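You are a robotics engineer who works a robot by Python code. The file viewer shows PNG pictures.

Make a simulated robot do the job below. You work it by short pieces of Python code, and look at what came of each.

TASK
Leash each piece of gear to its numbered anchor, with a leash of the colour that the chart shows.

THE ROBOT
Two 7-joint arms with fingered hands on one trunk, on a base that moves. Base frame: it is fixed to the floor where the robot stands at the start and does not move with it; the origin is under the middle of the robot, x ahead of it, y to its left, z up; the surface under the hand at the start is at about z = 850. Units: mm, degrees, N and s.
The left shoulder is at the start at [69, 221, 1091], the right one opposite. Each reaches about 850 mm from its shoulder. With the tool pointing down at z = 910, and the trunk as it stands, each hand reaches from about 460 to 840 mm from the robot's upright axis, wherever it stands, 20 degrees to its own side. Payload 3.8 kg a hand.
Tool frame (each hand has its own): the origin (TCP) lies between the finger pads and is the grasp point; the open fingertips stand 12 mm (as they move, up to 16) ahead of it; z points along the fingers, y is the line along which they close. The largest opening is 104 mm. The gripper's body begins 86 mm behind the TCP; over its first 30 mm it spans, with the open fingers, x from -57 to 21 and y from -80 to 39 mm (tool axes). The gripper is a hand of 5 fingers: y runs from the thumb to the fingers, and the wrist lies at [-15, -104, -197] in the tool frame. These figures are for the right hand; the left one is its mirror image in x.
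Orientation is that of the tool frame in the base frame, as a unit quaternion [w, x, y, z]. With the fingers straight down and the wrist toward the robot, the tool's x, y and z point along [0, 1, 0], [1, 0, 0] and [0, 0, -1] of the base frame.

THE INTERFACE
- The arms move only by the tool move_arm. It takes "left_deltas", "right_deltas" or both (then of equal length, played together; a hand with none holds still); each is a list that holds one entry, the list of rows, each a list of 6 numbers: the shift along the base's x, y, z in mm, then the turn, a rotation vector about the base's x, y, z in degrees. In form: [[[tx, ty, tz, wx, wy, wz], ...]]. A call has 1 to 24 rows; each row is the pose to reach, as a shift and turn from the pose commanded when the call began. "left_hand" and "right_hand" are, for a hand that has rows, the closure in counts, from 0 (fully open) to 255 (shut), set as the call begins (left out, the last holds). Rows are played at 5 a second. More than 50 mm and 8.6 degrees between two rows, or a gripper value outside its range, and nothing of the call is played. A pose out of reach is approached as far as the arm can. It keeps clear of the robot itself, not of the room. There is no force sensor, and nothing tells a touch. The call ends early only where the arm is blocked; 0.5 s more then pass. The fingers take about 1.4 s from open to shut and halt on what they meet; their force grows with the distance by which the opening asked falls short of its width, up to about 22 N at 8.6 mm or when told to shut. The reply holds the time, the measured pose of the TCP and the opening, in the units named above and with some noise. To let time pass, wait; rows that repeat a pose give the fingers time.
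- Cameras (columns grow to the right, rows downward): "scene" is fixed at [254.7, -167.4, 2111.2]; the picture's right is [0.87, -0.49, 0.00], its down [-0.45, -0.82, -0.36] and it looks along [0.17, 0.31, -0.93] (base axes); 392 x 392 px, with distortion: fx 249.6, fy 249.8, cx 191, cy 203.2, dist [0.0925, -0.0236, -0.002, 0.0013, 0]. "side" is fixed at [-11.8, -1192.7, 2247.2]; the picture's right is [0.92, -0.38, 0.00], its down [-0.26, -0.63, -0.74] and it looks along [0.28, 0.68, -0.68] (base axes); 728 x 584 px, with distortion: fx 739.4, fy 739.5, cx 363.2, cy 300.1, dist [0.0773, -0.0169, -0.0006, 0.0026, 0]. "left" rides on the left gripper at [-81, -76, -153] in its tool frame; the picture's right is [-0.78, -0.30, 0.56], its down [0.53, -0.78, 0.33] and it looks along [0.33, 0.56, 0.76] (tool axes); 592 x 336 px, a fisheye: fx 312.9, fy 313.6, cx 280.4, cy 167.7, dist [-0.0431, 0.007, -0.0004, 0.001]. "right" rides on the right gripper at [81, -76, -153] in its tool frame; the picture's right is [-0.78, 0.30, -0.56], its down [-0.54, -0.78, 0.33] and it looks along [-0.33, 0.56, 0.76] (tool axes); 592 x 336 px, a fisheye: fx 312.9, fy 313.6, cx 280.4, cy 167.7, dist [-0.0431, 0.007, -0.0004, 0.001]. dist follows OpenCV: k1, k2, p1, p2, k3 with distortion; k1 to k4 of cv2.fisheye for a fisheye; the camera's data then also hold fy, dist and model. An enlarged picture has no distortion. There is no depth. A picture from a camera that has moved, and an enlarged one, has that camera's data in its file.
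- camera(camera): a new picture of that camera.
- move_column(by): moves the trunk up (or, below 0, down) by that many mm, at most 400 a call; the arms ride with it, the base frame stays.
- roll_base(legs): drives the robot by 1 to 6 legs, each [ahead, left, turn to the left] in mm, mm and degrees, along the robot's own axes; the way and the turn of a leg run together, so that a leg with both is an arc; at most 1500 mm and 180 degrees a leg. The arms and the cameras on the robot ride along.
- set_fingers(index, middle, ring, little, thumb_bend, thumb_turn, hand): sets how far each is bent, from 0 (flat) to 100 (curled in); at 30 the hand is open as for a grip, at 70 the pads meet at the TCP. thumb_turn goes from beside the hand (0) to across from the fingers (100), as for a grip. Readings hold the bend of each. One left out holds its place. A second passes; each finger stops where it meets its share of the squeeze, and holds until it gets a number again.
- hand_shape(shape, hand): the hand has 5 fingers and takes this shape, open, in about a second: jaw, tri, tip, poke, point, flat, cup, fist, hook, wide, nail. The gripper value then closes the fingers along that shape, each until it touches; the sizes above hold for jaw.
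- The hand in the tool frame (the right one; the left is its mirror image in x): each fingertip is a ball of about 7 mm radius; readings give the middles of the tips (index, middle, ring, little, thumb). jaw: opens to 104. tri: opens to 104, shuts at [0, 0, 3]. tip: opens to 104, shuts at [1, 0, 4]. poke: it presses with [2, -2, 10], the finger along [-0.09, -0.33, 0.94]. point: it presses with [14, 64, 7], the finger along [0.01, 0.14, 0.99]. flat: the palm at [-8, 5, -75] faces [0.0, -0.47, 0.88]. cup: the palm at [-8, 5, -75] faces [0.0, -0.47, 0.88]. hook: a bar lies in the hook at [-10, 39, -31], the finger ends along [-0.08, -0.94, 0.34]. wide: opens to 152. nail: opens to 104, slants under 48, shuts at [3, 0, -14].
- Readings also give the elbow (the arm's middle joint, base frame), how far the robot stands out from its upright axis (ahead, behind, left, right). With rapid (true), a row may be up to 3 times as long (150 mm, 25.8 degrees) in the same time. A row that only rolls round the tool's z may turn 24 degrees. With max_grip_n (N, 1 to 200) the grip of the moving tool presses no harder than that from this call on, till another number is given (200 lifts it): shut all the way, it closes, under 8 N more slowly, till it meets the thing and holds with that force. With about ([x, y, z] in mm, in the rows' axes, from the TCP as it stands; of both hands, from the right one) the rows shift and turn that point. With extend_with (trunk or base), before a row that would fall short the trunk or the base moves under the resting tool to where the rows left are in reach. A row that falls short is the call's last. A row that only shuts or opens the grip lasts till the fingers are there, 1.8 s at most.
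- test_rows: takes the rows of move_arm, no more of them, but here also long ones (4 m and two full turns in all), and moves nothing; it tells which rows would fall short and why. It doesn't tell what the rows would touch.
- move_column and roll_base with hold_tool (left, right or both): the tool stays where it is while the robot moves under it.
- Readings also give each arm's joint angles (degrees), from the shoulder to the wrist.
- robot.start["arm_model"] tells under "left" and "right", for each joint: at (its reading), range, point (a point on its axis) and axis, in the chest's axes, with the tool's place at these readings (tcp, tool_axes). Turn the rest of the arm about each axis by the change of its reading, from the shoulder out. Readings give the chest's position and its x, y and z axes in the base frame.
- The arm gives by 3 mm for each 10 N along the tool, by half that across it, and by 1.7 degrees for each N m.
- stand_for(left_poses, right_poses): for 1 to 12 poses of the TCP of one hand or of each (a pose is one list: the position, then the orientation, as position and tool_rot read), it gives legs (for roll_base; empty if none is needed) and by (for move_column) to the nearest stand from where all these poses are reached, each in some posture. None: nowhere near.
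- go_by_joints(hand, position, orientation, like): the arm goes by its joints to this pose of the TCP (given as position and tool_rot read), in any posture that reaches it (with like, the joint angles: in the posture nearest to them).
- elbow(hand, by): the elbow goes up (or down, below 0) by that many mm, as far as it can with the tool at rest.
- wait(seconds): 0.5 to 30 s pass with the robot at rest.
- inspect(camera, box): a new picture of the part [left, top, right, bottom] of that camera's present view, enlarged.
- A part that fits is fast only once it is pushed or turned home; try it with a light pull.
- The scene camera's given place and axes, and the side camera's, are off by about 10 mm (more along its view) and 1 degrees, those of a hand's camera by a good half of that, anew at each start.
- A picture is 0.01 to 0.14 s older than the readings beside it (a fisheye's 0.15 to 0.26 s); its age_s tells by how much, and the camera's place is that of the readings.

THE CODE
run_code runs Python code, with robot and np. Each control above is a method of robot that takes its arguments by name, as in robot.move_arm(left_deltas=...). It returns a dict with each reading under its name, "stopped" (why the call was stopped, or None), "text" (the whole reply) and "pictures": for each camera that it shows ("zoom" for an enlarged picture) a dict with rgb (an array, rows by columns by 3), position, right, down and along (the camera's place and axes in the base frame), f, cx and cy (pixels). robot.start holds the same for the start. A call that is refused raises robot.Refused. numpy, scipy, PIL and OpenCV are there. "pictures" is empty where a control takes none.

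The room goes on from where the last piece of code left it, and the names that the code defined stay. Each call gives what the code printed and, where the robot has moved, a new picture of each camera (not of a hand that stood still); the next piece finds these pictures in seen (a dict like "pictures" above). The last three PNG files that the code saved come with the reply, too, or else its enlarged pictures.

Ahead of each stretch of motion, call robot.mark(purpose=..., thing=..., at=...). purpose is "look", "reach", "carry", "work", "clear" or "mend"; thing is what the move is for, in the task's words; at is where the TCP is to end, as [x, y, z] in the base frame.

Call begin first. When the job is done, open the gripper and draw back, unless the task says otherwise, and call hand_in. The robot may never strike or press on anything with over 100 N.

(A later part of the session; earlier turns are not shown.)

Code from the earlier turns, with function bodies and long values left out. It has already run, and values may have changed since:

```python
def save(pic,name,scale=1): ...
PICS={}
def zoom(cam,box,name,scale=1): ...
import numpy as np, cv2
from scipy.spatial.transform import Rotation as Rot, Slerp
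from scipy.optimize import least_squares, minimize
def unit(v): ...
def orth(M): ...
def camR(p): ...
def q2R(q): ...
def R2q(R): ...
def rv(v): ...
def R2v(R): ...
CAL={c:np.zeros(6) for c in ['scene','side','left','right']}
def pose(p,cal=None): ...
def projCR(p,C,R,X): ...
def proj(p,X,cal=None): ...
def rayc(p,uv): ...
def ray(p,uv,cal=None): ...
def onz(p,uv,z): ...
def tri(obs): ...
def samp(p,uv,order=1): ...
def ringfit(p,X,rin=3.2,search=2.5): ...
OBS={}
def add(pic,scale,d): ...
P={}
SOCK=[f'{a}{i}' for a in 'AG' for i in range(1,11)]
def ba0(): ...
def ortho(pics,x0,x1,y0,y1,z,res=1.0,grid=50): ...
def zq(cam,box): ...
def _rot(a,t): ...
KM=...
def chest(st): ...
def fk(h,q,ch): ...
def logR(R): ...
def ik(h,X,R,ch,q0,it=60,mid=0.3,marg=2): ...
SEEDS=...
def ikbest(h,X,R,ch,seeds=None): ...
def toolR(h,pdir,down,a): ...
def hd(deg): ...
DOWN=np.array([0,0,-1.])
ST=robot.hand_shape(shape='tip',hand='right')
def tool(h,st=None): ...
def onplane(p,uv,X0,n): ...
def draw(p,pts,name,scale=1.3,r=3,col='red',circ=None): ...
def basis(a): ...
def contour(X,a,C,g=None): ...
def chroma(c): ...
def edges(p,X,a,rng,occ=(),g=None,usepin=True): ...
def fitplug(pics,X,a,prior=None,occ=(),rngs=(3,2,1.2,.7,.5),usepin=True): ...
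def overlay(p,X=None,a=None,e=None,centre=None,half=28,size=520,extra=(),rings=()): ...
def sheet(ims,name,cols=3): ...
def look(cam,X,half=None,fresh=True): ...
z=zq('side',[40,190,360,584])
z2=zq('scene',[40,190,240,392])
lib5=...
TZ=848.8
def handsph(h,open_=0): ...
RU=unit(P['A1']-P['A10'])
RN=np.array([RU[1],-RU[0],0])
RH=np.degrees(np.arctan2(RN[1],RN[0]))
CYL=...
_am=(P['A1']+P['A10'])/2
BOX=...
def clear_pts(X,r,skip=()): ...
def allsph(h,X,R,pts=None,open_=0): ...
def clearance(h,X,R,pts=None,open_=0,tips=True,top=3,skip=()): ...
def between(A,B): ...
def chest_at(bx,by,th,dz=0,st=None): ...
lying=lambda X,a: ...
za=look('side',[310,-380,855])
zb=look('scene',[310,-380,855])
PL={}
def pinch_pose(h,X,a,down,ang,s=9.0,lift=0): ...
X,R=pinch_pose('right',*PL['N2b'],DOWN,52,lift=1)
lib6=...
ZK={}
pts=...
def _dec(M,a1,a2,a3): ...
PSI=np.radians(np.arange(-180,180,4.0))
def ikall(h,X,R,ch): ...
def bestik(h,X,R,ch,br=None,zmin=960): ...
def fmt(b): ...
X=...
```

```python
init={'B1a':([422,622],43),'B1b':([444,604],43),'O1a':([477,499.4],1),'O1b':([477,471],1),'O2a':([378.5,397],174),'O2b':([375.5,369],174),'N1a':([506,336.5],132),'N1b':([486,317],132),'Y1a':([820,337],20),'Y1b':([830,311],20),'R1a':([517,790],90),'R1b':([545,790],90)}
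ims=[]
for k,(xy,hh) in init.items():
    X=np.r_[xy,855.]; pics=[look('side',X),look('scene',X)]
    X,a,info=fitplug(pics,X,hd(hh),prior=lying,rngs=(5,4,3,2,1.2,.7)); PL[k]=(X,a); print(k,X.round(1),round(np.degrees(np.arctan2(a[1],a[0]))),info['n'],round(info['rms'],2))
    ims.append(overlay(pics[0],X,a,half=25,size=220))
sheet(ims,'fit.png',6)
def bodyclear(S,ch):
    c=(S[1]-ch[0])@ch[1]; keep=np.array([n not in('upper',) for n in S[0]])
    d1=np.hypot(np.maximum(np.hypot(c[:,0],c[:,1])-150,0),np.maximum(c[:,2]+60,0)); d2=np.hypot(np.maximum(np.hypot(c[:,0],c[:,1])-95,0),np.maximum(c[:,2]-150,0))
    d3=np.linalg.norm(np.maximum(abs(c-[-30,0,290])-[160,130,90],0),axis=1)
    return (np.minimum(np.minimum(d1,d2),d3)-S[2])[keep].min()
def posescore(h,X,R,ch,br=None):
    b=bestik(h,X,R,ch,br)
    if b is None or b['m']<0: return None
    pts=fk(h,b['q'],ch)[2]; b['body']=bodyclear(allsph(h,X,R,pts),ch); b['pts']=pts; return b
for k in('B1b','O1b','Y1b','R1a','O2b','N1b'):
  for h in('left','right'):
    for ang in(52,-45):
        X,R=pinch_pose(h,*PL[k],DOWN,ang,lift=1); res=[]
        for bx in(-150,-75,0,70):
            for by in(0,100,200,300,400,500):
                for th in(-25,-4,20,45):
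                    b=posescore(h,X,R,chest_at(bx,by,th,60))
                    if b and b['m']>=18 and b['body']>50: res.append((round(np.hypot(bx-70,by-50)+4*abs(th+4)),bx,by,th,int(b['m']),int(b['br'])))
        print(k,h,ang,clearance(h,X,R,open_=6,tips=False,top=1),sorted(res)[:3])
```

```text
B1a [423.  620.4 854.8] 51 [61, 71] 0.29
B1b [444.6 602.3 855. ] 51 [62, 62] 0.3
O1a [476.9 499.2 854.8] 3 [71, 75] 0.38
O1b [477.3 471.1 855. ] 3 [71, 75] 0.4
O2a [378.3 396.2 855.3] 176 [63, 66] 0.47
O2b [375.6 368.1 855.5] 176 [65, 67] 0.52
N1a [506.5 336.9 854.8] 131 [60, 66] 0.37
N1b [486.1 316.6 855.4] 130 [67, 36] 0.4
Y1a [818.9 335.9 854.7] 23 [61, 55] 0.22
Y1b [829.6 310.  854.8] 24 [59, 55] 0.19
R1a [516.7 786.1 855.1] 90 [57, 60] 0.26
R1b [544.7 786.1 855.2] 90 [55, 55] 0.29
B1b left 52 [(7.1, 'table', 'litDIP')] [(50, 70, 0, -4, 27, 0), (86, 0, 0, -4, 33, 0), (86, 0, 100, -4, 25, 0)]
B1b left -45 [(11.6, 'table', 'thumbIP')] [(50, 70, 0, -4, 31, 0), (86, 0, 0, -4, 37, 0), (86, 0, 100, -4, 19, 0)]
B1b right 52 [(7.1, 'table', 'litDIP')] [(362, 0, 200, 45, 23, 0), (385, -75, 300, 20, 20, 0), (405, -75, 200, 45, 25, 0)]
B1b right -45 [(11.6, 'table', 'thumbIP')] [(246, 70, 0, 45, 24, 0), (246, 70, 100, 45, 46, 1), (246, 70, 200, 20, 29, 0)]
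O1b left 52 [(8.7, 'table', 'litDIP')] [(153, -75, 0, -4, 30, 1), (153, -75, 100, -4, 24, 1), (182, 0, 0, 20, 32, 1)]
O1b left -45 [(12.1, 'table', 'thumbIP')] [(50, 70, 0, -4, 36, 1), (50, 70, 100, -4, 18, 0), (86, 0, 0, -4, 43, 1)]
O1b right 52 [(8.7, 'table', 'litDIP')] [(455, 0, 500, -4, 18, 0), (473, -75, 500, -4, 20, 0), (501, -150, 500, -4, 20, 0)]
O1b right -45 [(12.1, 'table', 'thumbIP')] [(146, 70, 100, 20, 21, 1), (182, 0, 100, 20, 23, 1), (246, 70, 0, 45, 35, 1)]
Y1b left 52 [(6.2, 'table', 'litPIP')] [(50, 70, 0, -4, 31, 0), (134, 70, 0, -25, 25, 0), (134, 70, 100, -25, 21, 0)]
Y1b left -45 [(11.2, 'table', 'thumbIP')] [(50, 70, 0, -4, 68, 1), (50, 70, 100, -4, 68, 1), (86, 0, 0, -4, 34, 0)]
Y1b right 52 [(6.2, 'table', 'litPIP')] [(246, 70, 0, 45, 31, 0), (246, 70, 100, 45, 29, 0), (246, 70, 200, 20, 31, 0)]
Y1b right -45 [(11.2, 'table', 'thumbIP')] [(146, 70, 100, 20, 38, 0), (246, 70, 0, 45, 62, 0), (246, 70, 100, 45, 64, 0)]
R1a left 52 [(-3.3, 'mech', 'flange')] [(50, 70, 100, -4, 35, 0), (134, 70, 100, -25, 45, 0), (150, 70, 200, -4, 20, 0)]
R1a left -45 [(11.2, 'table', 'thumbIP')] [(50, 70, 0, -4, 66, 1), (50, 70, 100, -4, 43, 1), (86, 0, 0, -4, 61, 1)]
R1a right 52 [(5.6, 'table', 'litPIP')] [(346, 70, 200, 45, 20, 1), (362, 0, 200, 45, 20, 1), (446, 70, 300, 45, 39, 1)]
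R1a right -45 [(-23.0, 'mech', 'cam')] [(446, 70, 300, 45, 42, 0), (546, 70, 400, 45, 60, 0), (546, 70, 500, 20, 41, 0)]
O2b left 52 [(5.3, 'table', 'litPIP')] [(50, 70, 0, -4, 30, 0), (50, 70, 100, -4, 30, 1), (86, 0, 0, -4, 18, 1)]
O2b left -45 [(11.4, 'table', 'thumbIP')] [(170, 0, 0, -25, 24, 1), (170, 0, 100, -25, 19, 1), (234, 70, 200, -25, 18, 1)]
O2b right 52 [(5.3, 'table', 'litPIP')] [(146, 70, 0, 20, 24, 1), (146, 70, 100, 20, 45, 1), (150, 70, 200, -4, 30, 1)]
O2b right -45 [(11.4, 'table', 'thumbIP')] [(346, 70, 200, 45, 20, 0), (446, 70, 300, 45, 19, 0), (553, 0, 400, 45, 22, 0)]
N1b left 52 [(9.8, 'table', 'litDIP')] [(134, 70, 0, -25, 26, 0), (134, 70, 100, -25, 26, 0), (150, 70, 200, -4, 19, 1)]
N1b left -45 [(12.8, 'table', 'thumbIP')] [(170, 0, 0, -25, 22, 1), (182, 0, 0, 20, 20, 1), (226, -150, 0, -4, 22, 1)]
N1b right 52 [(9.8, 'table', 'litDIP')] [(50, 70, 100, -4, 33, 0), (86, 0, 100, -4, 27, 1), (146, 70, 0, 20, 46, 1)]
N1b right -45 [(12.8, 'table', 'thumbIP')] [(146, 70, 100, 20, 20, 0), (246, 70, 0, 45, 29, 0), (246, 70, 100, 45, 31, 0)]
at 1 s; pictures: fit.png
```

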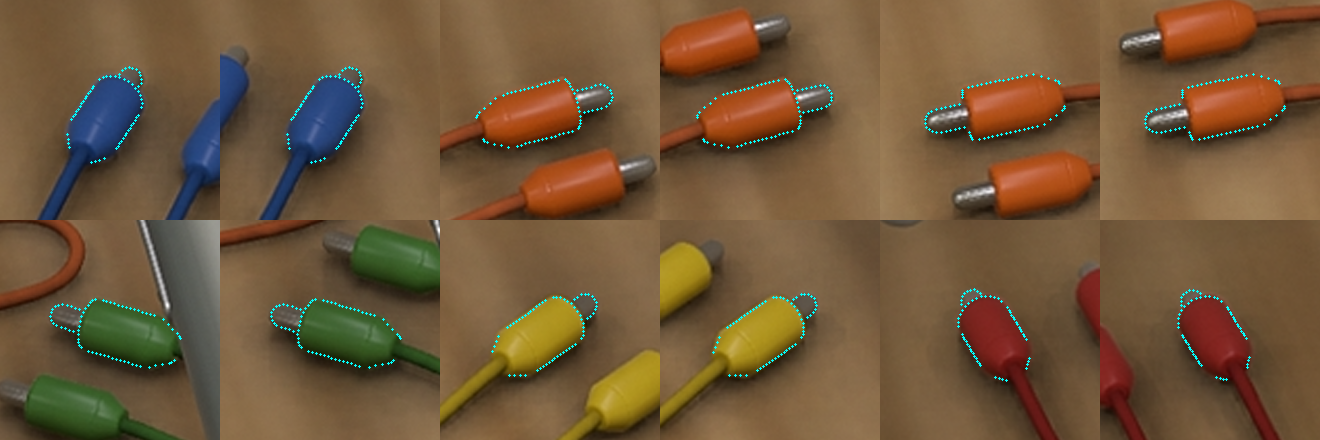

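```python
lib7=r'''
def ease(n):
    t=np.linspace(0,1,n+1)[1:]; return t
def spline(Xs,n=400):
    """a smooth curve through points (corners rounded, no overshoot)"""
    from scipy.interpolate import PchipInterpolator
    Xs=np.array(Xs,float); s=np.r_[0,np.cumsum(np.maximum(np.linalg.norm(np.diff(Xs,axis=0),axis=1),1e-3))]; s/=s[-1]
    return PchipInterpolator(s,Xs,axis=0),s
def yp(h,phi,tilt,roll=0):
    """fingers down, index side toward the heading phi, then tipped by tilt so that the fingers lean toward phi"""
    xi=hd(phi); x=xi if h=='right' else -xi; R=np.array([x,np.cross(DOWN,x),DOWN]).T
    return rv(unit(np.cross(DOWN,xi))*tilt)@R
def yp_of(h,R):
    y=R[:,1]*(1 if h=='right' else -1); phi=np.degrees(np.arctan2(y[1],y[0]))+90
    return phi,np.degrees(np.arctan2(R[:,2]@hd(phi),-R[2,2]))
def smooth(t): t=np.clip(t,0,1); return t*t*(3-2*t)
def curve(h,keys):
    """keys: (t, X, R or (phi,tilt)); orientation goes by heading and tilt, with the rest blended in"""
    from scipy.interpolate import PchipInterpolator as PI
    ts=[];Xs=[];A=[];last=None
    for k in keys:
        t,X,o=k[:3]
        if np.ndim(o)==2:
            phi,tilt=yp_of(h,o); ref=k[3] if len(k)>3 else last
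            if ref is not None: phi+=360*round((ref-phi)/360)
            res=R2v(yp(h,phi,tilt).T@o)
        else: phi,tilt=o; res=np.zeros(3)
        last=phi; ts.append(t);Xs.append(X);A.append([phi,tilt,*res])
    fx=PI(ts,np.array(Xs,float),axis=0); fa=PI(ts,np.array(A),axis=0)
    def f(t):
        t=np.clip(t,ts[0],ts[-1]); a=fa(t); return fx(t),yp(h,a[0],a[1])@rv(a[2:])
    return f
def sample(fs,mm=40,deg=7.8,n=None,soft=True):
    ts=np.linspace(0,1,241); c=np.zeros(240); Ps={h:[f(t) for t in ts] for h,f in fs.items()}
    for h,ps in Ps.items():
        c=np.maximum(c,[max(np.linalg.norm(b[0]-a[0])/mm,np.degrees(np.linalg.norm(logR(b[1]@a[1].T)))/deg) for a,b in zip(ps,ps[1:])])
    s=np.r_[0,np.cumsum(c+1e-9)]
    if n: u=np.linspace(0,s[-1],n+1)[1:]
    else:
        m=max(1,int(np.ceil(s[-1]+(1 if soft else 0)))); w=np.ones(m)
        if soft and m>2: w[0]=w[-1]=.5
        u=np.cumsum(w)/w.sum()*s[-1]
    tt=np.interp(u,s,ts); return {h:[f(t) for t in tt] for h,f in fs.items()}
def rows(c,ps): return [[[round(float(v),3) for v in np.r_[X-c[0],R2v(R@c[1].T)]] for X,R in ps]]
def test(path):
    kw={h+'_deltas':rows(CMD[h],ps) for h,ps in path.items()}
    return robot.test_rows(**kw)['text']
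def track(h,ps,ch,q0):
    """best chain of postures along the poses, from q0: smallest margin on the way"""
    prevQ=np.array([q0],float); val=np.array([99.]); cost=np.array([0.]); hist=[]
    for X,R in ps:
        s=ikall(h,X,R,ch)
        if s is None: return None
        Q=s['Q'].reshape(-1,7); M=s['M'].ravel(); e=np.tile(s['E'],(2,1)); side=((e-ch[0])@ch[1][:,1])*(1 if h=='left' else -1); fw=(e-ch[0])@ch[1][:,0]
        ok=((e[:,2]>940)|(e[:,0]<200+.07*e[:,1]))&((side>190)|(fw>220))&(M>0)
        d=np.abs(Q[:,None]-prevQ[None]); C=cost[None]+(d**2).sum(-1)/100+np.where(d.max(-1)>45,1e4,0); j=C.argmin(1)
        cost=C.min(1)+np.where(ok,200/(np.maximum(M,0)+2),1e4); hist.append((Q,M,j)); prevQ=Q
    i=cost.argmin(); out=[]; tot=cost[i]
    for Q,M,j in hist[::-1]: out.append((Q[i],M[i])); i=j[i]
    return tot,np.array([o[0] for o in out[::-1]]),np.array([o[1] for o in out[::-1]])
CMD={h:tool(h) for h in('left','right')}
'''
open('lib7.py','w').write(lib7); exec(lib7)
for h in CMD: print(h,yp_of(h,CMD[h][1]))
ch=chest(ST)
for ang,ph0,ph1 in((52,51,-195),(-45,-129,-50)):
    Xp,Rp=pinch_pose('left',*PL['B1b'],DOWN,ang,lift=1); print(yp_of('left',Rp))
    Ri=toolR('left',DOWN,hd(-15 if ang>0 else -50),ang); print(yp_of('left',Ri))
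    f=curve('left',[(0,*CMD['left'],-90),(.3,Xp+[0,0,60],Rp,ph0),(.35,Xp,Rp,ph0),(.45,Xp+[0,0,100],Rp,ph0),(.8,[560,230,1170],Ri,ph1),(1,P['A1']+[0,0,20],Ri,ph1)])
    t=track('left',sample({'left':f})['left'],ch,ST['left_joint angles']); print(t[0],t[2].round(0)); print(t[1][::5].round(0))
    print(test(sample({'left':f},n=24)))
```

```text
left (np.float64(269.9189593475185), np.float64(-0.08104073331746346))
right (np.float64(89.99994268691194), np.float64(0.08104081461164869))
(np.float64(50.685141692884784), np.float64(36.7724076939764))
(np.float64(165.0), np.float64(-52.0))
21059.612262255567 [10. 13. 12. 12. 14. 13. 12. 10. 12. 10. 10.  8.  7.  4.  3.  2.  1.  1.
  3.  4. -1. -1.  4.  5. 10. 16. 22. 25. 28. 28. 31. 30. 29. 21. 11. 12.
 13. 14. 15. 16. 17. 18. 20. 21. 23. 25. 27. 29. 32. 33. 33. 34. 34. 36.
 37. 39. 42. 38. 42. 46. 49. 50. 52. 55. 55. 55. 54.]
[[ -17.   75.   80.  113.   88. -105.   12.]
 [ -33.   75.   89.  116.   75. -102.   47.]
 [ -36.   75.   84.  119.   58. -105.   85.]
 [ -33.   82.   64.  117.   44. -113.  128.]
 [ -47.   97.   47.  105.   48. -105.  173.]
 [  15.  110.   -5.  110.   64.  -99.  155.]
 [  32.  116.  -13.  113.   76.  -84.  115.]
 [  78.   87.  -36.  110.   64. -103.   68.]
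 [ 117.   83.  -71.  108.   72.  -98.   35.]
 [ 120.   80.  -71.  110.   81.  -90.    4.]
 [ 122.   80.  -72.  111.   94.  -77.  -31.]
 [ 118.   77.  -71.  105.  116.  -67.  -73.]
 [  97.   60.  -61.   95.  115.  -59.  -91.]
 [  79.   47.  -62.   81.  109.  -47. -108.]]
every row is in reach
left fingertips at the last pose, as now bent (base frame): [[680.0, 88.0, 893.0], [691.0, 84.0, 905.0], [698.0, 81.0, 921.0], [693.0, 86.0, 945.0], [713.0, 200.0, 898.0]]
(np.float64(230.6851416928848), np.float64(-43.77240769397641))
(np.float64(-50.0), np.float64(45.0))
347.96851686783003 [10. 15. 20. 24. 28. 32. 32. 32. 33. 33. 34. 33. 33. 33. 33. 31. 26. 22.
 21. 22. 21. 20. 21. 22. 23. 27. 29. 29. 27. 27. 30. 31. 32. 34. 37. 40.
 45. 47.]
[[ -15.   76.   78.  112.   88. -105.    4.]
 [ -27.   67.   76.  112.   80.  -81.  -41.]
 [ -23.   47.   52.  110.   72.  -55.  -73.]
 [  -6.   68.   55.  110.   72.  -84.  -37.]
 [  60.   81.   -9.  103.   82.  -94.   12.]
 [  92.   78.  -40.  109.   84.  -88.   62.]
 [  93.   58.  -49.  114.   57.  -84.  102.]
 [  74.   47.  -57.  104.   34.  -66.  108.]]
every row is in reach
left fingertips at the last pose, as now bent (base frame): [[745.0, 176.0, 901.0], [738.0, 185.0, 889.0], [730.0, 197.0, 879.0], [712.0, 214.0, 882.0], [652.0, 105.0, 898.0]]
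at 1 s; pictures: scene, side
```

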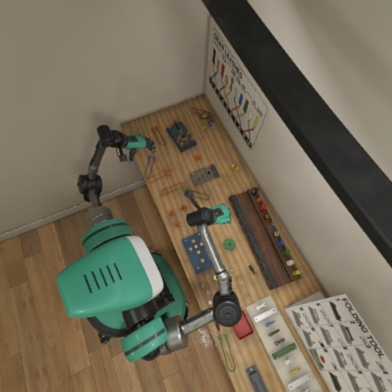

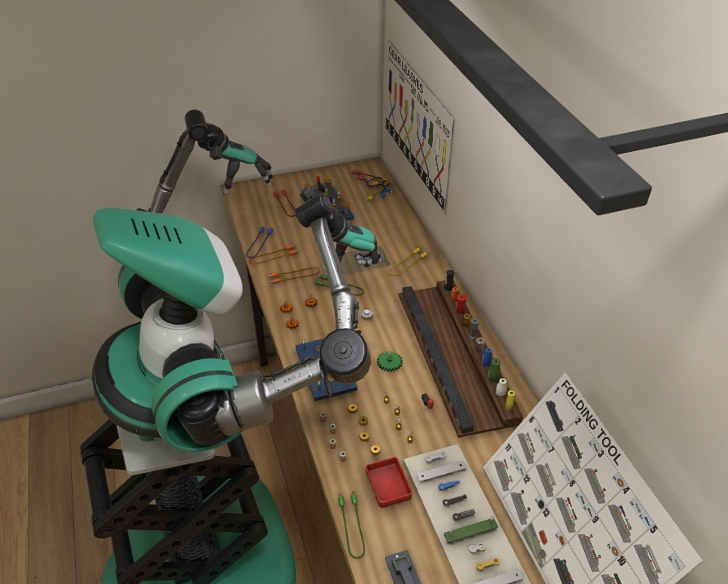

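```python
lib8=r'''
LOG=[]
def status(hs=('left','right')):
    for h in hs:
        X,R=tool(h); e=X-CMD[h][0]
        print(h,X.round(1),'off',e.round(1),'rot off',R2v(R@CMD[h][1].T).round(1),'w',ST[h+'_grip_width'],'q',np.round(ST[h+'_joint angles']).astype(int).tolist(),'elbow',np.round(ST[h+'_elbow']).astype(int).tolist())
def go(path,**kw):
    global ST
    n=len(next(iter(path.values()))); k=-(-n//24); size=-(-n//k)
    for i in range(0,n,size):
        a={h+'_deltas':rows(CMD[h],ps[i:i+size]) for h,ps in path.items()}
        ST=robot.move_arm(**a,**(kw if i==0 else {})); LOG.append(ST['text'])
        for h,ps in path.items(): CMD[h]=ps[i:i+size][-1]
        if ST['stopped']:
            print('STOPPED',ST['stopped']); print(ST['text'][:400])
            for h in path: CMD[h]=tool(h)
            return False
    extra=[l for l in ST['text'].split('\n') if not l.startswith(('time','left_','right_','trunk travel','robot x','stands out','chest'))]
    if extra: print(extra)
    return True
def line(h,X,R=None,step=8,deg=4):
    X0,R0=CMD[h]; R=R0 if R is None else R; w=R2v(R@R0.T); n=int(max(1,np.ceil(np.linalg.norm(X-X0)/step),np.ceil(np.linalg.norm(w)/deg)))
    return [(X0+(X-X0)*t,rv(w*t)@R0) for t in ease(n)]
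def check(path,ch=None,open_=10,skip=(),verbose=True):
    ch=ch or chest(ST); T={}
    for h,ps in path.items():
        t=track(h,ps,ch,ST[h+'_joint angles'])
        if t is None: print(h,'out of reach'); return
        T[h]=t; cl=[(clearance(h,X,R,fk(h,q,ch)[2],open_=open_,tips=False,top=1,skip=skip)[0],i) for i,((X,R),q) in enumerate(zip(ps,t[1]))]
        bc=min(bodyclear(allsph(h,X,R,fk(h,q,ch)[2]),ch) for (X,R),q in zip(ps,t[1]))
        print(h,len(ps),'rows; cost',round(t[0]),'margin',round(t[2].min()),'at',t[2].argmin(),'end q',t[1][-1].round(0).astype(int).tolist(),'clear',min(cl),'body',round(bc))
    n=len(next(iter(path.values()))); B=[]
    for i in range(n):
        S=[allsph(h,*path[h][i],fk(h,T[h][1][i],ch)[2],open_) if h in path else allsph(h,*CMD[h],fk(h,ST[h+'_joint angles'],ch)[2],open_) for h in('left','right')]
        B.append((between(*S),i))
    print('between arms',min(B))
    m=-(-n//24); print('robot:',test({h:ps[::-1][::m][::-1] for h,ps in path.items()}).split('\nleft fingertips')[0].split('\nright fingertips')[0])
def gv(w): return int(round(255*(1-w/104)))
def tipsw(h):
    X,R=tool(h); t=np.array(ST[h+'_fingertips']); return X+t[[0,4]]@R.T
'''
open('lib8.py','w').write(lib8); exec(lib8)
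Xm=(PL['B1a'][0]+PL['B1b'][0])/2; am=unit(PL['B1a'][1]*[1,1,0])
Xp,Rp=pinch_pose('left',Xm,am,DOWN,-45,lift=45)
path=sample({'left':curve('left',[(0,*CMD['left'],-90),(.75,Xp+[-5,-8,45],Rp,-129),(1,Xp,Rp,-129)])})
check(path,open_=60)
robot.mark(purpose='reach',thing='blue leash',at=Xp.round().tolist())
ST=robot.hand_shape(shape='tip',hand='left')
go(path,left_hand=gv(20)); status(); print(ST['left_fingertips'],ST['left_bend'],ST['right_fingertips'],ST['right_bend'],ST['chest position'],ST['time'])
za=look('left',tool('left')[0]+[0,0,-20],half=75); zb=look('side',tool('left')[0])
occ=[(t,7) for t in tipsw('left')]
sheet([overlay(za,*PL['B1a'],centre=Xm+[0,0,20],half=50,size=600,extra=occ),overlay(zb,*PL['B1b'],centre=Xm+[0,0,50],half=90,size=600,extra=occ)],'v.png')
```

```text
left 11 rows; cost 116 margin 11 at 0 end q [-25, 48, 59, 111, 74, -57, -72] clear ((55.0, 'table', 'thumbIP'), 10) body 236
between arms ((244.2, 'cam', 'cam'), 0)
robot: every row is in reach
["left joints allow a turn about the tool's z of: [230.0, -100.0]"]
left [426.3 604.5 904.1] off [-0.4  2.   1.9] rot off [-0.3  0.  -0. ] w 20.3 q [-3, 38, 55, 111, 64, -74, -79] elbow [31, 421, 878]
right [ 504.2   56.2 1111.9] off [ 0.3  0.1 -0.3] rot off [0. 0. 0.] w 103.8 q [114, 11, -66, 92, -115, 108, -108] elbow [351, -252, 1162]
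[[-0.1, 17.4, 3.6], [9.4, -3.9, -46.9], [25.3, -7.0, -54.4], [37.3, -8.7, -61.8], [0.1, -18.6, 2.6]] [62.0, 93.0, 95.0, 96.0, 62.0, 100.0] [[-0.3, 58.0, 2.0], [-9.1, -3.9, -47.4], [-25.2, -6.7, -55.0], [-36.5, -8.3, -62.3], [-0.2, -59.8, 2.5]] [30.0, 93.0, 95.0, 96.0, 30.0, 97.0] [30.1, 0.7, 1099.9] 4.7
at 5 s; pictures: scene, left, side, v.png
```

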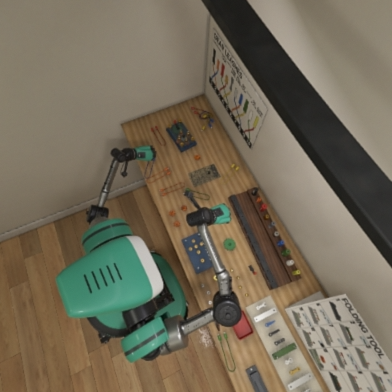

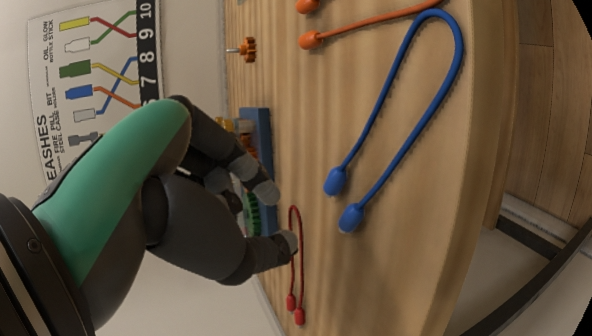

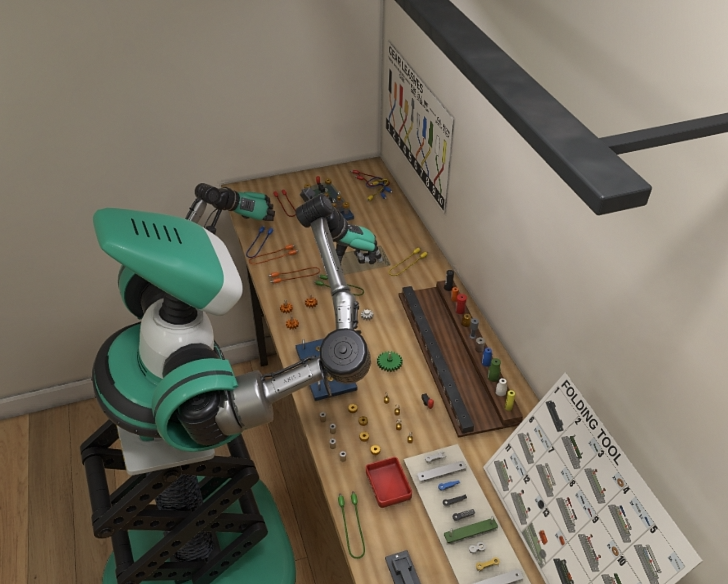

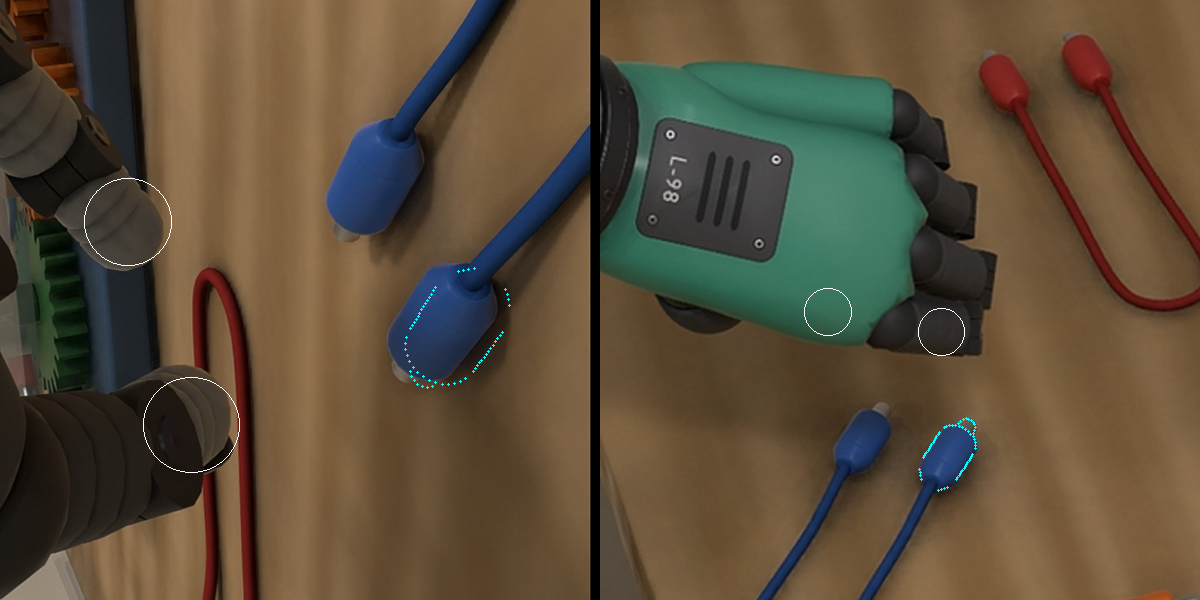

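```python
old=za
za=look('left',tool('left')[0]+[0,0,-20],half=75)
print(old['position'],za['position'],old['along'],za['along'],za['age_s'])
g=lambda p:cv2.cvtColor(p['rgb'].astype('uint8'),cv2.COLOR_RGB2GRAY).astype('float32')
print(cv2.phaseCorrelate(g(old)[:,300:],g(za)[:,300:]),old['cx'],za['cx'],old['cy'],za['cy'])
ST=robot.wait(seconds=0.5); status(['left']); print(ST['time'],ST['left_fingertips'])
zc=look('left',tool('left')[0]+[0,0,-20],half=75)
print(zc['position'],zc['along'],cv2.phaseCorrelate(g(old)[:,300:],g(zc)[:,300:]),zc['cx'],zc['cy'])
occ=[(t,7) for t in tipsw('left')]
sheet([overlay(p,*PL['B1a'],centre=Xm+[0,0,20],half=45,size=500,extra=occ) for p in(za,zc)],'v.png')
```

```text
[262.8 526.5 954. ] [262.8 526.5 954. ] [ 0.9182  0.2533 -0.3047] [ 0.9182  0.2533 -0.3047] 0.208
((-0.021745809169345875, -0.008785447096613552), 0.9942155317518446) 186.4 186.4 123.9 123.9
left [426.3 604.4 904.3] off [-0.4  1.9  2.1] rot off [-0.3  0.  -0. ] w 20.3 q [-3, 38, 55, 111, 64, -74, -79] elbow [30, 420, 878]
5.2 [[-0.1, 17.4, 3.6], [9.4, -3.9, -46.9], [25.3, -7.0, -54.4], [37.3, -8.7, -61.8], [0.1, -18.6, 2.6]]
[262.8 526.5 954.3] [ 0.9181  0.2533 -0.305 ] ((0.2726915736354272, -0.0692058536386071), 0.42276983286539715) 186.4 128.0
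at 5 s; pictures: scene, side, v.png
```

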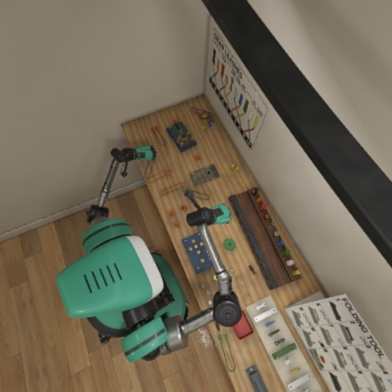

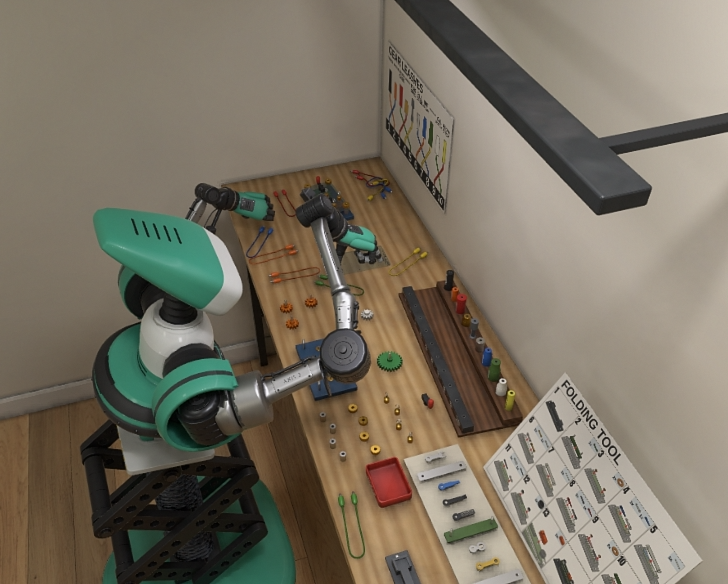

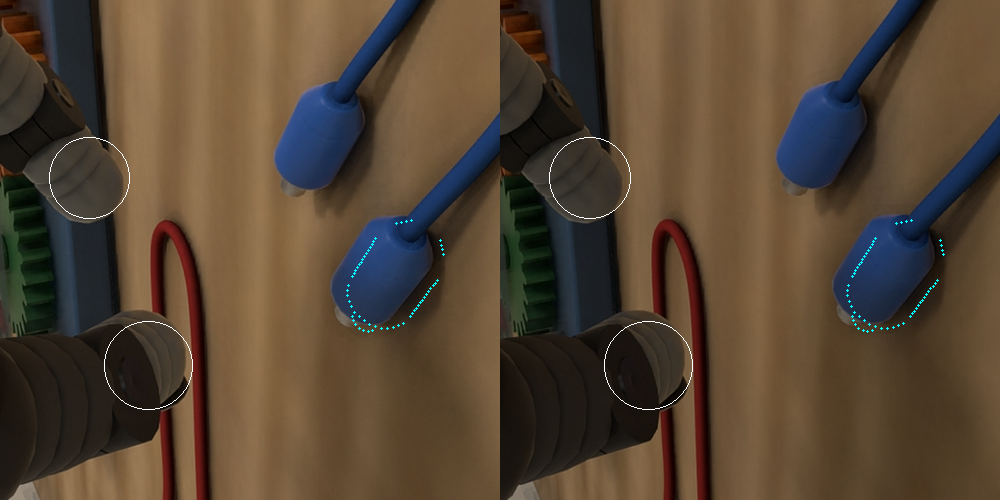

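```python
lib9=r'''
OB={}      # point name -> list of (picture without pixels, uv, sigma px)
FT=[]      # fingertip sightings: (picture, point in the base frame, uv, sigma px)
def lite(p): return {k:v for k,v in p.items() if k not in('rgb','_sm')}
def obs(k,p,uv,s): OB.setdefault(k,[]).append((lite(p),np.array(uv,float),s))
def obsplug(k,p,X,a,rngs=(4,3,2,1.2,.7,.5),occ=()):
    C,_=pose(p); v=unit(X-C); X0=X.copy(); a0=a.copy()
    x,aa,info=fitplug([p],X,a,prior=lambda x,aa:[np.dot(x-X0,v)/.3,*((aa-a0)/.02)],rngs=rngs,occ=occ)
    if info['n'][0]>=30 and info['rms']<.62: obs(k,p,proj(p,x-6*aa),.6+.1*p['f']/np.linalg.norm(X-C))
    return x,aa,info
def stopkey(p): return (p['cam'],*np.round(p['position'],0)) if p['cam'] in('left','right') else None
def ba(verbose=True):
    from scipy.sparse import lil_matrix
    cams=['scene','side','left','right']; keys=[k for k in OB if len({(o[0]['cam'],stopkey(o[0])) for o in OB[k]})>1]
    stops=sorted({stopkey(o[0]) for k in keys for o in OB[k] if stopkey(o[0])})
    X0=np.array([P[k] if k in P else tri([(o[0],o[1]) for o in OB[k]])[0] for k in keys])
    L=[(i,o) for i,k in enumerate(keys) for o in OB[k]]; n0=24+6*len(stops)
    ci=np.array([cams.index(o[0]['cam']) for i,o in L]); si=np.array([stops.index(stopkey(o[0])) if stopkey(o[0]) else -1 for i,o in L]); pi=np.array([i for i,o in L])
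    C0=np.array([o[0]['position'] for i,o in L],float); R0=np.array([camR(o[0]) for i,o in L]); F=np.array([o[0]['f']/o[2] for i,o in L]); XY=np.array([(lambda d:d[:2]/d[2])(rayc(o[0],o[1])) for i,o in L])
    iA=[keys.index(f'A{i}') for i in range(1,11)]; iT=[i for i,k in enumerate(keys) if k.startswith('pl')]
    def f(v):
        cal=v[:24].reshape(4,6); sp=np.vstack([v[24:n0].reshape(-1,6),np.zeros(6)]); X=v[n0:].reshape(-1,3); c=cal[ci]+sp[si]
        C=C0+np.einsum('nij,nj->ni',R0,c[:,:3]); R=R0@Rot.from_rotvec(np.radians(c[:,3:])).as_matrix(); Y=np.einsum('ni,nij->nj',X[pi]-C,R)
        e=((Y[:,:2]/Y[:,2:]-XY)*F[:,None]).ravel(); r=[np.sign(e)*np.sqrt(4*np.log1p(e*e/4))]
        r+=[(cal[:2]/[6,6,10,.6,.6,.6]).ravel(),(cal[2:]/[3,3,5,.35,.35,.35]).ravel(),(sp[:-1]/[.15,.15,.15,.04,.04,.04]).ravel()]
        A=X[iA]; r+=[(A[:,2]-A[:,2].mean())/.05,(np.diff(A,2,axis=0)[:,:2]/.05).ravel(),[(np.linalg.norm(A[0]-A[-1])-432)/1.5]]
        if iT: r+=[(X[iT,2]-X[iT,2].mean())/.3]
        cd=dict(zip(cams,cal))
        for p,x,uv,s in FT: r.append((proj(p,x,cd)-uv)/s)
        return np.concatenate(r)
    s=least_squares(f,np.r_[np.concatenate([CAL[c] for c in cams]),np.zeros(n0-24),X0.ravel()],x_scale='jac',max_nfev=15)
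    sd=np.sqrt(np.diag(np.linalg.inv(s.jac.T@s.jac)))
    for i,c in enumerate(cams):
        CAL[c]=s.x[6*i:6*i+6]
        if verbose: print(c,CAL[c].round(2),'+-',sd[6*i:6*i+6].round(2))
    for k,x in zip(keys,s.x[n0:].reshape(-1,3)): P[k]=x
    e=s.fun[:2*len(L)].reshape(-1,2); w=np.argsort(-np.linalg.norm(e,axis=1))[:3]
    print('rms',np.sqrt(np.mean(e**2)).round(2),'worst',[(keys[pi[j]],cams[ci[j]],e[j].round(1).tolist()) for j in w],'lying z',np.mean([P[keys[i]][2] for i in iT]).round(2) if iT else None,'A1',P['A1'].round(2),'A10',P['A10'].round(2),'stops',np.abs(s.x[24:n0].reshape(-1,6)).max(0).round(2))
'''
open('lib9.py','w').write(lib9); exec(lib9)
for k in OBS:
    for n,uv in OBS[k].items(): obs(k,PICS[n],uv,.35 if k in SOCK else 1.5)
for k in PL:
    for cam in('side','scene'):
        p=look(cam,PL[k][0]); 
        if not(k=='N1b' and cam=='scene') and not (k[:2]=='B1' and cam=='scene'): obsplug('pl'+k,p,*PL[k],rngs=(1.5,1,.7))
for k,n in(('B1a','l_2'),('B1b','l_2'),('O1a','l_2'),('O1b','l_2'),('O2a','l0a'),('O2b','l0a'),('N1a','r0b'),('N1b','r0b'),('N1a','l_1'),('N1b','l_1')): obsplug('pl'+k,PICS[n],*PL[k],rngs=(1.5,1,.7))
ims=[]
for k in('B1a','B1b','O1a','O1b','R1a','R1b'):
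    p=look('left',PL[k][0])
    if p is None: continue
    x,aa,info=obsplug('pl'+k,p,PL[k][0]+[0,0,2.5],PL[k][1]); print(k,(x-PL[k][0]).round(1),info['n'],round(info['rms'],2)); ims.append(overlay(p,x,aa,half=20,size=200))
ba()
zt=look('left',tool('left')[0],half=45); im=overlay(zt,centre=tool('left')[0],half=32,size=800,extra=[(t,7) for t in tipsw('left')]); im=im.point(lambda v:min(255,v*1.8)); im.save('tips.png')
sheet(ims,'v.png',6)
```

```text
B1a [ 0.7 -1.5  2.3] [58] 0.68
B1b [ 0.5 -1.5  2.3] [58] 0.56
O1a [-0.3 -1.1  2.3] [47] 0.58
O1b [-0.4 -0.9  2.3] [43] 0.63
R1a [ 0.3 -0.4  2.1] [58] 0.63
R1b [ 0.2 -0.4  2. ] [59] 0.56
scene [ 3.24 -0.63 -5.44 -0.09 -0.02  0.14] +- [3.65 3.11 3.28 0.12 0.16 0.15]
side [ 0.55  0.27 11.7  -0.04  0.34  0.38] +- [3.88 2.51 4.87 0.05 0.11 0.13]
left [ 2.33  3.59  2.51 -0.04 -0.35 -0.14] +- [1.3  1.48 2.64 0.14 0.13 0.12]
right [ 2.87 -0.72 -2.79  0.19  0.19  0.41] +- [1.53 1.31 2.66 0.17 0.14 0.12]
rms 0.24 worst [('G7', 'side', [0.8, 0.8]), ('G7', 'side', [-0.7, -0.9]), ('G6', 'side', [-0.7, -0.6])] lying z 856.55 A1 [695.42 143.18 881.08] A10 [ 626.01 -283.77  881.08] stops [0.01 0.01 0.01 0.   0.01 0.01]
at 5 s; pictures: tips.png, v.png
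```

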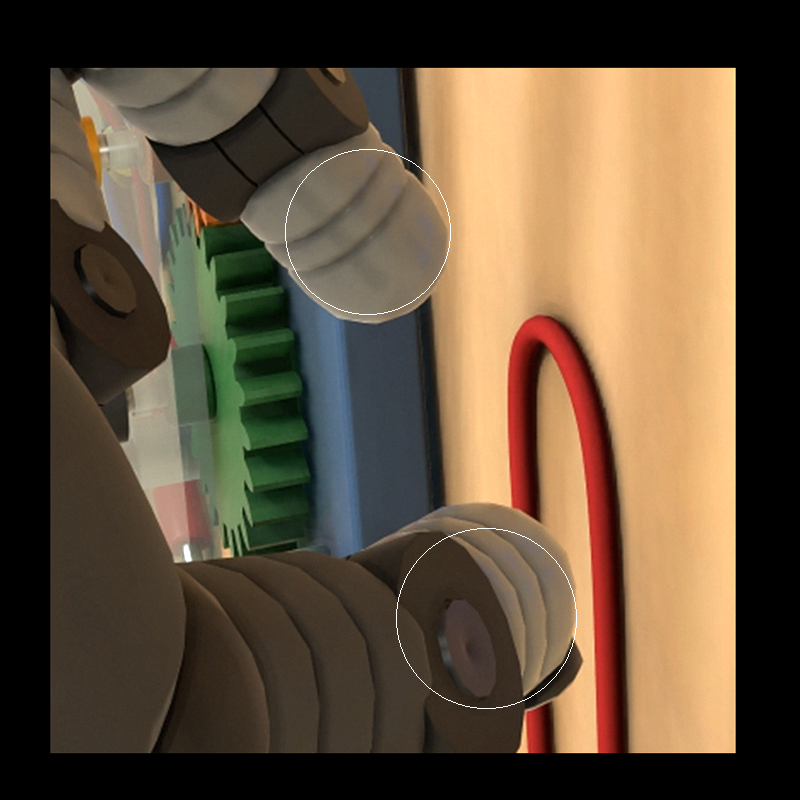

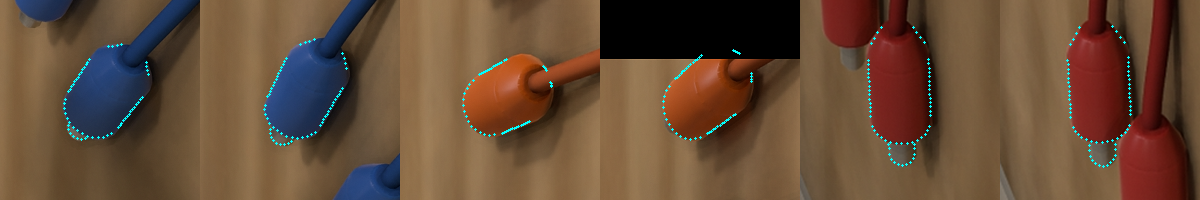

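```python
TZ=850.4
lib10=r'''
def aim(h,X,R):
    """the command that brings the measured pose to X,R, given the present offset"""
    x,r=tool(h); return np.array(X)-(x-CMD[h][0]),(r@CMD[h][1].T).T@R
def ang_of(a): return round(float(np.degrees(np.arctan2(a[1],a[0]))),1)
def tipocc(h,extra=0):
    X,R=tool(h); n,c,r=handsph(h,max(0,ST[h+'_grip_width']-12)); t=tipsw(h)
    return [(t[0],7.5+extra),(t[1],8.5+extra)]+[(X+R@cc,rr+extra) for k,cc,rr in zip(n,c,r) if k not in('thumbtip','indextip','cam','bracket','wrist','flange')]
def inhand(h,X,a):
    T,R=tool(h); return (X-T)@R,a@R
def held(h,guess=None,cams=None,show=True,rngs=(3,2,1.2,.7,.5),others=()):
    """pose of the plug in the hand"""
    T,R=tool(h); x0,a0=guess or GRIP[h]; X=T+R@x0; a=R@a0; t=np.array(ST[h+'_fingertips'])[[0,4]]; mid=t.mean(0); yd=unit(t[0]-t[1])
    pics=[p for p in(look(c,X-5*a) for c in(cams or[h])) if p is not None]
    def prior(x,aa):
        x,aa=(x-T)@R,aa@R; c=x+aa*np.dot(mid-x,aa)
        return [(np.dot(c-mid,yd)-YOFF)/.4,np.dot(aa,yd)/.05,np.dot(c-mid,np.cross(aa,yd))/4]
    occ=tipocc(h)+[o for k in others for o in tipocc(k)]
    X,a,info=fitplug(pics,X,a,prior=prior,occ=occ,rngs=rngs); x,aa=inhand(h,X,a); GRIP[h]=(x,aa); s=np.dot(x-mid,aa); c=x-aa*s
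    sg=1 if h=='right' else -1
    print(h,'holds: face',x.round(2),'s',round(s,1),'off the tips',(c-mid).round(1),'angle',round(np.degrees(np.arctan2(aa[0]*sg,aa[2])),1),'skew',round(np.degrees(np.arcsin(aa[1])),1),'| n',info['n'],'rms',round(info['rms'],2),'sd',info['sd'],'bias',info['bias'])
    return X,a,pics,info
GRIP={}; YOFF=0.5
'''
open('lib10.py','w').write(lib10); exec(lib10)
def lying(X,a): return [(X[2]-TZ-6)/.3,a[2]/.03]
p=look('left',PL['B1a'][0]); ps=look('side',PL['B1a'][0])
X,a,info=fitplug([p,ps],PL['B1a'][0]+[0,0,1.5],PL['B1a'][1],prior=lying); print(X.round(2),ang_of(a),info['n'],info['rms']); PL['B1a']=(X,unit(a*[1,1,0]))
Xp,Rp=pinch_pose('left',*PL['B1a'],DOWN,-45,s=10.5); Xp[2]=TZ+7.3-(Rp@[0,0,3.4])[2]; Xp-=Rp[:,1]*(-0.1)
print(clearance('left',Xp,Rp,open_=4,tips=False))
Xc,Rc=aim('left',Xp,Rp)
robot.mark(purpose='reach',thing='blue leash',at=Xp.round().tolist())
path=sample({'left':curve('left',[(0,*CMD['left'],-129),(.6,Xc+[0,0,18],Rc),(1,Xc,Rc)])},mm=12)
go(path,left_hand=gv(16)); status(['left']); print('want',Xp.round(1),tipsw('left').round(1))
p=look('left',X); sheet([overlay(p,X,a,half=32,size=600,extra=[(t,7) for t in tipsw('left')]).point(lambda v:min(255,v*1.5))],'v.png')
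```

```text
[422.49 618.21 856.67] 49.9 [58, 60] 0.5520396262574767
[(11.3, 'table', 'thumbIP'), (147.5, 'mech', 'ringPIP'), (193.9, 'glass', 'indexPIP')]
["left joints allow a turn about the tool's z of: [260.0, -90.0]"]
left [414.3 605.4 860.9] off [-0.4 -1.1  2.9] rot off [ 0.2 -0.2  0.1] w 15.6 q [-5, 32, 55, 110, 64, -71, -86] elbow [15, 401, 866]
want [414.3 608.3 860.1] [[427.  598.4 857.4]
 [404.  617.7 858.4]]
at 7 s; pictures: scene, left, side, v.png
```

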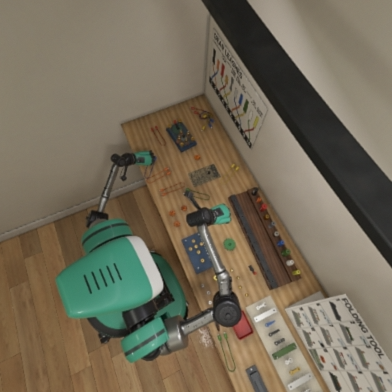

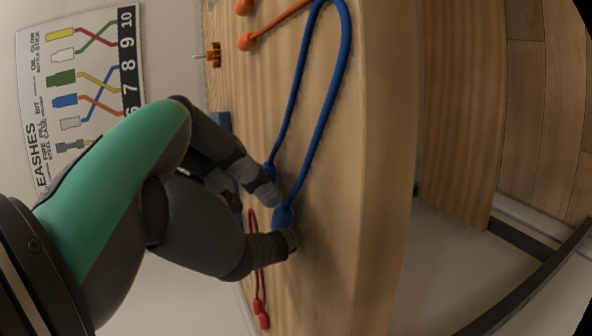

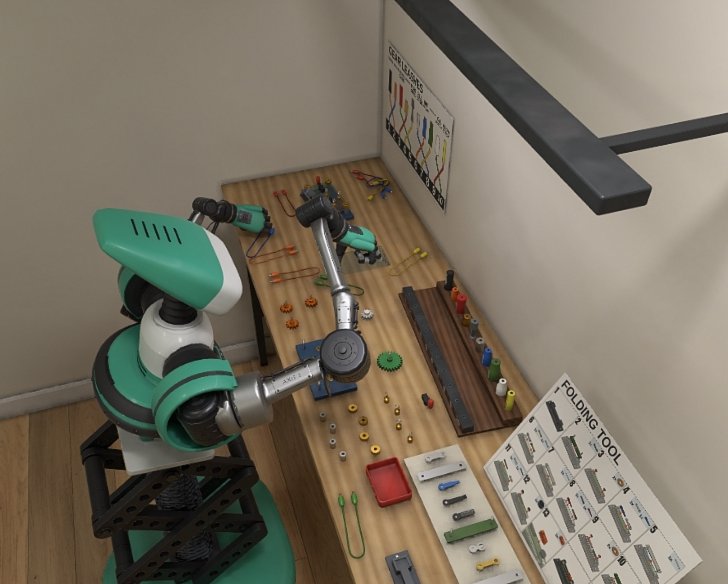

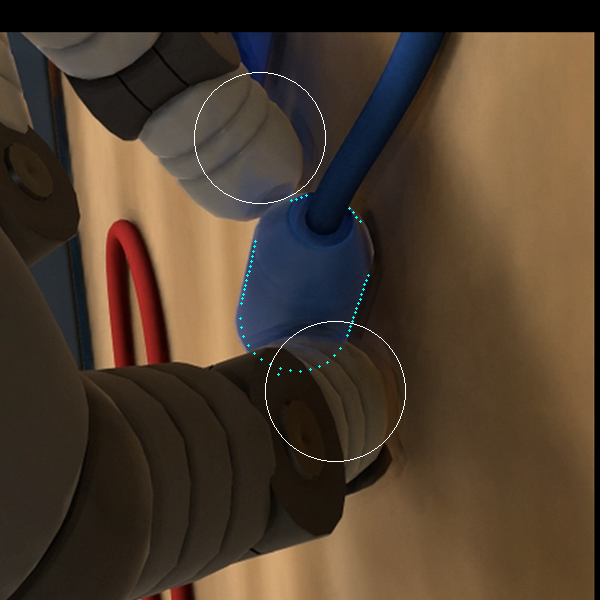

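```python
CT={}
for h in('left','right'):
    T,R=tool(h,robot.start); p0=robot.start['pictures'][h]; CT[h]=((p0['position']-T)@R,R.T@camR(p0)); print(h,CT[h][0].round(2),CT[h][1].round(3).tolist())
def tool_from_cam(p):
    c,M=CT[p['cam']]; R=camR(p)@M.T; return p['position']-R@c,R
for q in(p,look('left',X),dict(ST['pictures']['left'],cam='left') if 'left' in ST['pictures'] else p):
    x,r=tool_from_cam(q); print(x.round(2),R2v(r@tool('left')[1].T).round(2))
print(LOG[-1])
r=robot.camera(camera='left'); print(r.keys(),r.get('time'))
```

```text
left [ -79.69  -76.97 -152.62] [[-0.778, 0.534, 0.332], [-0.296, -0.777, 0.555], [0.555, 0.333, 0.762]]
right [  80.82  -75.98 -153.09] [[-0.775, -0.536, -0.335], [0.298, -0.777, 0.554], [-0.557, 0.33, 0.762]]
[413.34 608.75 860.5 ] [-0.11 -0.09 -0.02]
[413.34 608.75 860.5 ] [-0.11 -0.09 -0.02]
[413.34 608.75 860.5 ] [-0.11 -0.09 -0.02]
time: 6.6
left_position: [414.3, 605.4, 860.9]
left_tool_rot: [-0.165, 0.836, 0.389, 0.35]
left_grip_width: 15.6
left_shape: tip
left_bend: [64.0, 93.0, 95.0, 96.0, 65.0, 100.0]
left_fingertips: [[-0.5, 14.3, 4.4], [9.4, -3.9, -46.9], [24.8, -8.5, -54.4], [37.3, -8.7, -61.8], [0.2, -15.8, 3.8]]
left_joint angles: [-5.3, 32.5, 55.1, 109.5, 64.3, -70.6, -86.4]
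left_elbow: [15.1, 401.3, 866.3]
right_position: [503.9, 55.8, 1111.9]
right_tool_rot: [0.0, 0.707, 0.707, 0.001]
right_grip_width: 103.8
right_shape: tip
right_bend: [30.0, 93.0, 95.0, 96.0, 30.0, 97.0]
right_fingertips: [[-0.3, 58.0, 2.0], [-9.1, -3.9, -47.4], [-25.2, -6.7, -55.0], [-36.5, -8.3, -62.3], [-0.2, -59.8, 2.5]]
right_joint angles: [114.1, 11.2, -66.4, 91.8, -114.9, 107.6, -108.5]
right_elbow: [351.1, -251.9, 1162.2]
left joints allow a turn about the tool's z of: [260.0, -90.0]
trunk travel left (down, up): [-175.0, 281.0]
robot x, y, heading: [-1.7, 0.3, -0.0]
stands out: [571.0, 316.0, 632.0, 320.0]
chest position: [29.8, -0.8, 1099.1]
chest axes: [[0.9786, 0.0001, -0.2056], [0.0, 1.0, 0.0004], [0.2056, -0.0004, 0.9786]]
dict_keys(['stopped', 'text', 'taken', 'pictures']) None
at 7 s; pictures: 199_zoom.png
```

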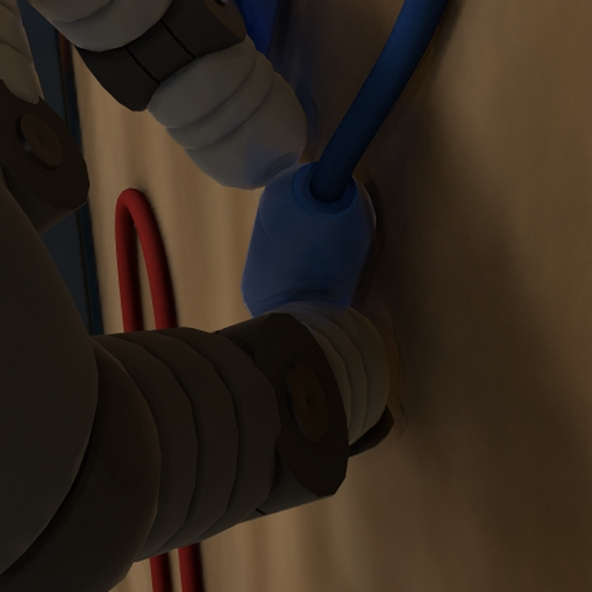

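```python
cr=np.array([80.82,-75.98,-153.09]); CT['right']=(cr,CT['right'][1]); CT['left']=(cr*[-1,1,1],CT['left'][1])
x0,r0=tool_from_cam(dict(robot.start['pictures']['left'],cam='left')); print('start',x0.round(2),'reading',robot.start['left_position'])
x1,r1=tool_from_cam(old); x1b,_=tool_from_cam(zc); print('hover',x1.round(2),x1b.round(2),'cmd',(np.array([426.3,604.5,904.1])-[-.4,2,1.9]))
x2,r2=tool_from_cam(p); print('now',x2.round(2),'cmd',CMD['left'][0].round(2),R2v(r2@CMD['left'][1].T).round(2))
print(fk('left',ST['left_joint angles'],chest(ST))[0].round(1))
for i in range(3):
    print(robot.camera(camera='right')['pictures']['right']['position'])
print(robot.test_rows(left_deltas=[[[0,0,0,0,0,0]]])['text'])
```

```text
start [ 357.31  477.23 1110.83] reading [358.3, 476.1, 1111.3]
hover [425.73 607.48 902.65] [425.71 607.47 902.88] cmd [426.7 602.5 902.2]
now [413.31 610.25 860.98] cmd [414.7  606.46 858.04] [ 0.1  -0.26  0.04]
[415.4 606.9 860.2]
[ 427.6  137.  1265.6]
[ 427.6  137.  1265.6]
[ 427.6  137.  1265.6]
every row is in reach
left fingertips at the last pose, as now bent (base frame): [[427.0, 600.0, 855.0], [394.0, 588.0, 897.0], [395.0, 595.0, 914.0], [397.0, 598.0, 928.0], [404.0, 619.0, 856.0]]
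at 7 s; pictures: scene, side
```

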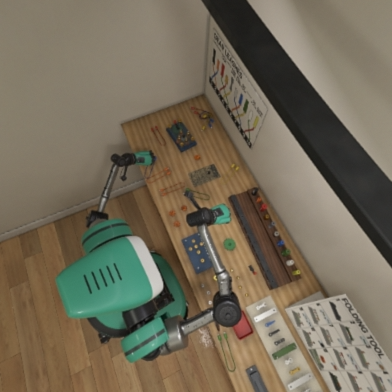

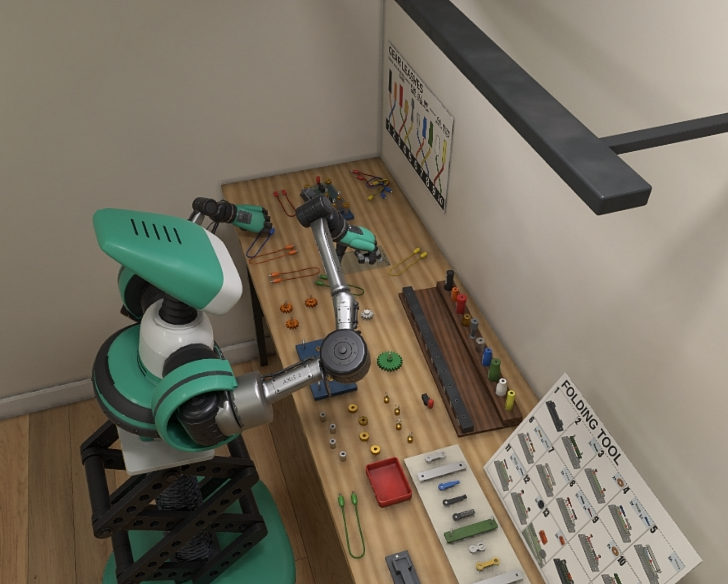

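```python
ims=[]
for k in('B1a','O1a','O1b','R1a','R1b'):
    Xk=P['pl'+k]+6*PL[k][1]; q=look('left',Xk)
    if q is None: continue
    C,_=pose(q); v=unit(Xk-C); a0=unit(PL[k][1]*[1,1,0])
    x,aa,info=fitplug([q],Xk,a0,prior=lambda x,aa:[np.dot(x-Xk,v)/.3,*((aa-a0)/.02)],rngs=(3,2,1.2,.7),occ=tipocc('left') if k=='B1a' else ()); print(k,(x-Xk).round(1),info['n'],round(info['rms'],2)); ims.append(overlay(q,Xk,a0,half=20,size=240).point(lambda v:min(255,v*1.5)))
sheet(ims,'v.png',5)
```

```text
B1a [ 0.1 -0.   0.4] [34] 0.71
O1a [-0.  -0.4  0.3] [43] 0.48
O1b [-0.1 -0.5  0.2] [43] 0.48
R1a [-1.   1.2  0.5] [58] 0.53
R1b [-0.8  1.1  0.2] [39] 0.72
at 7 s; pictures: v.png
```

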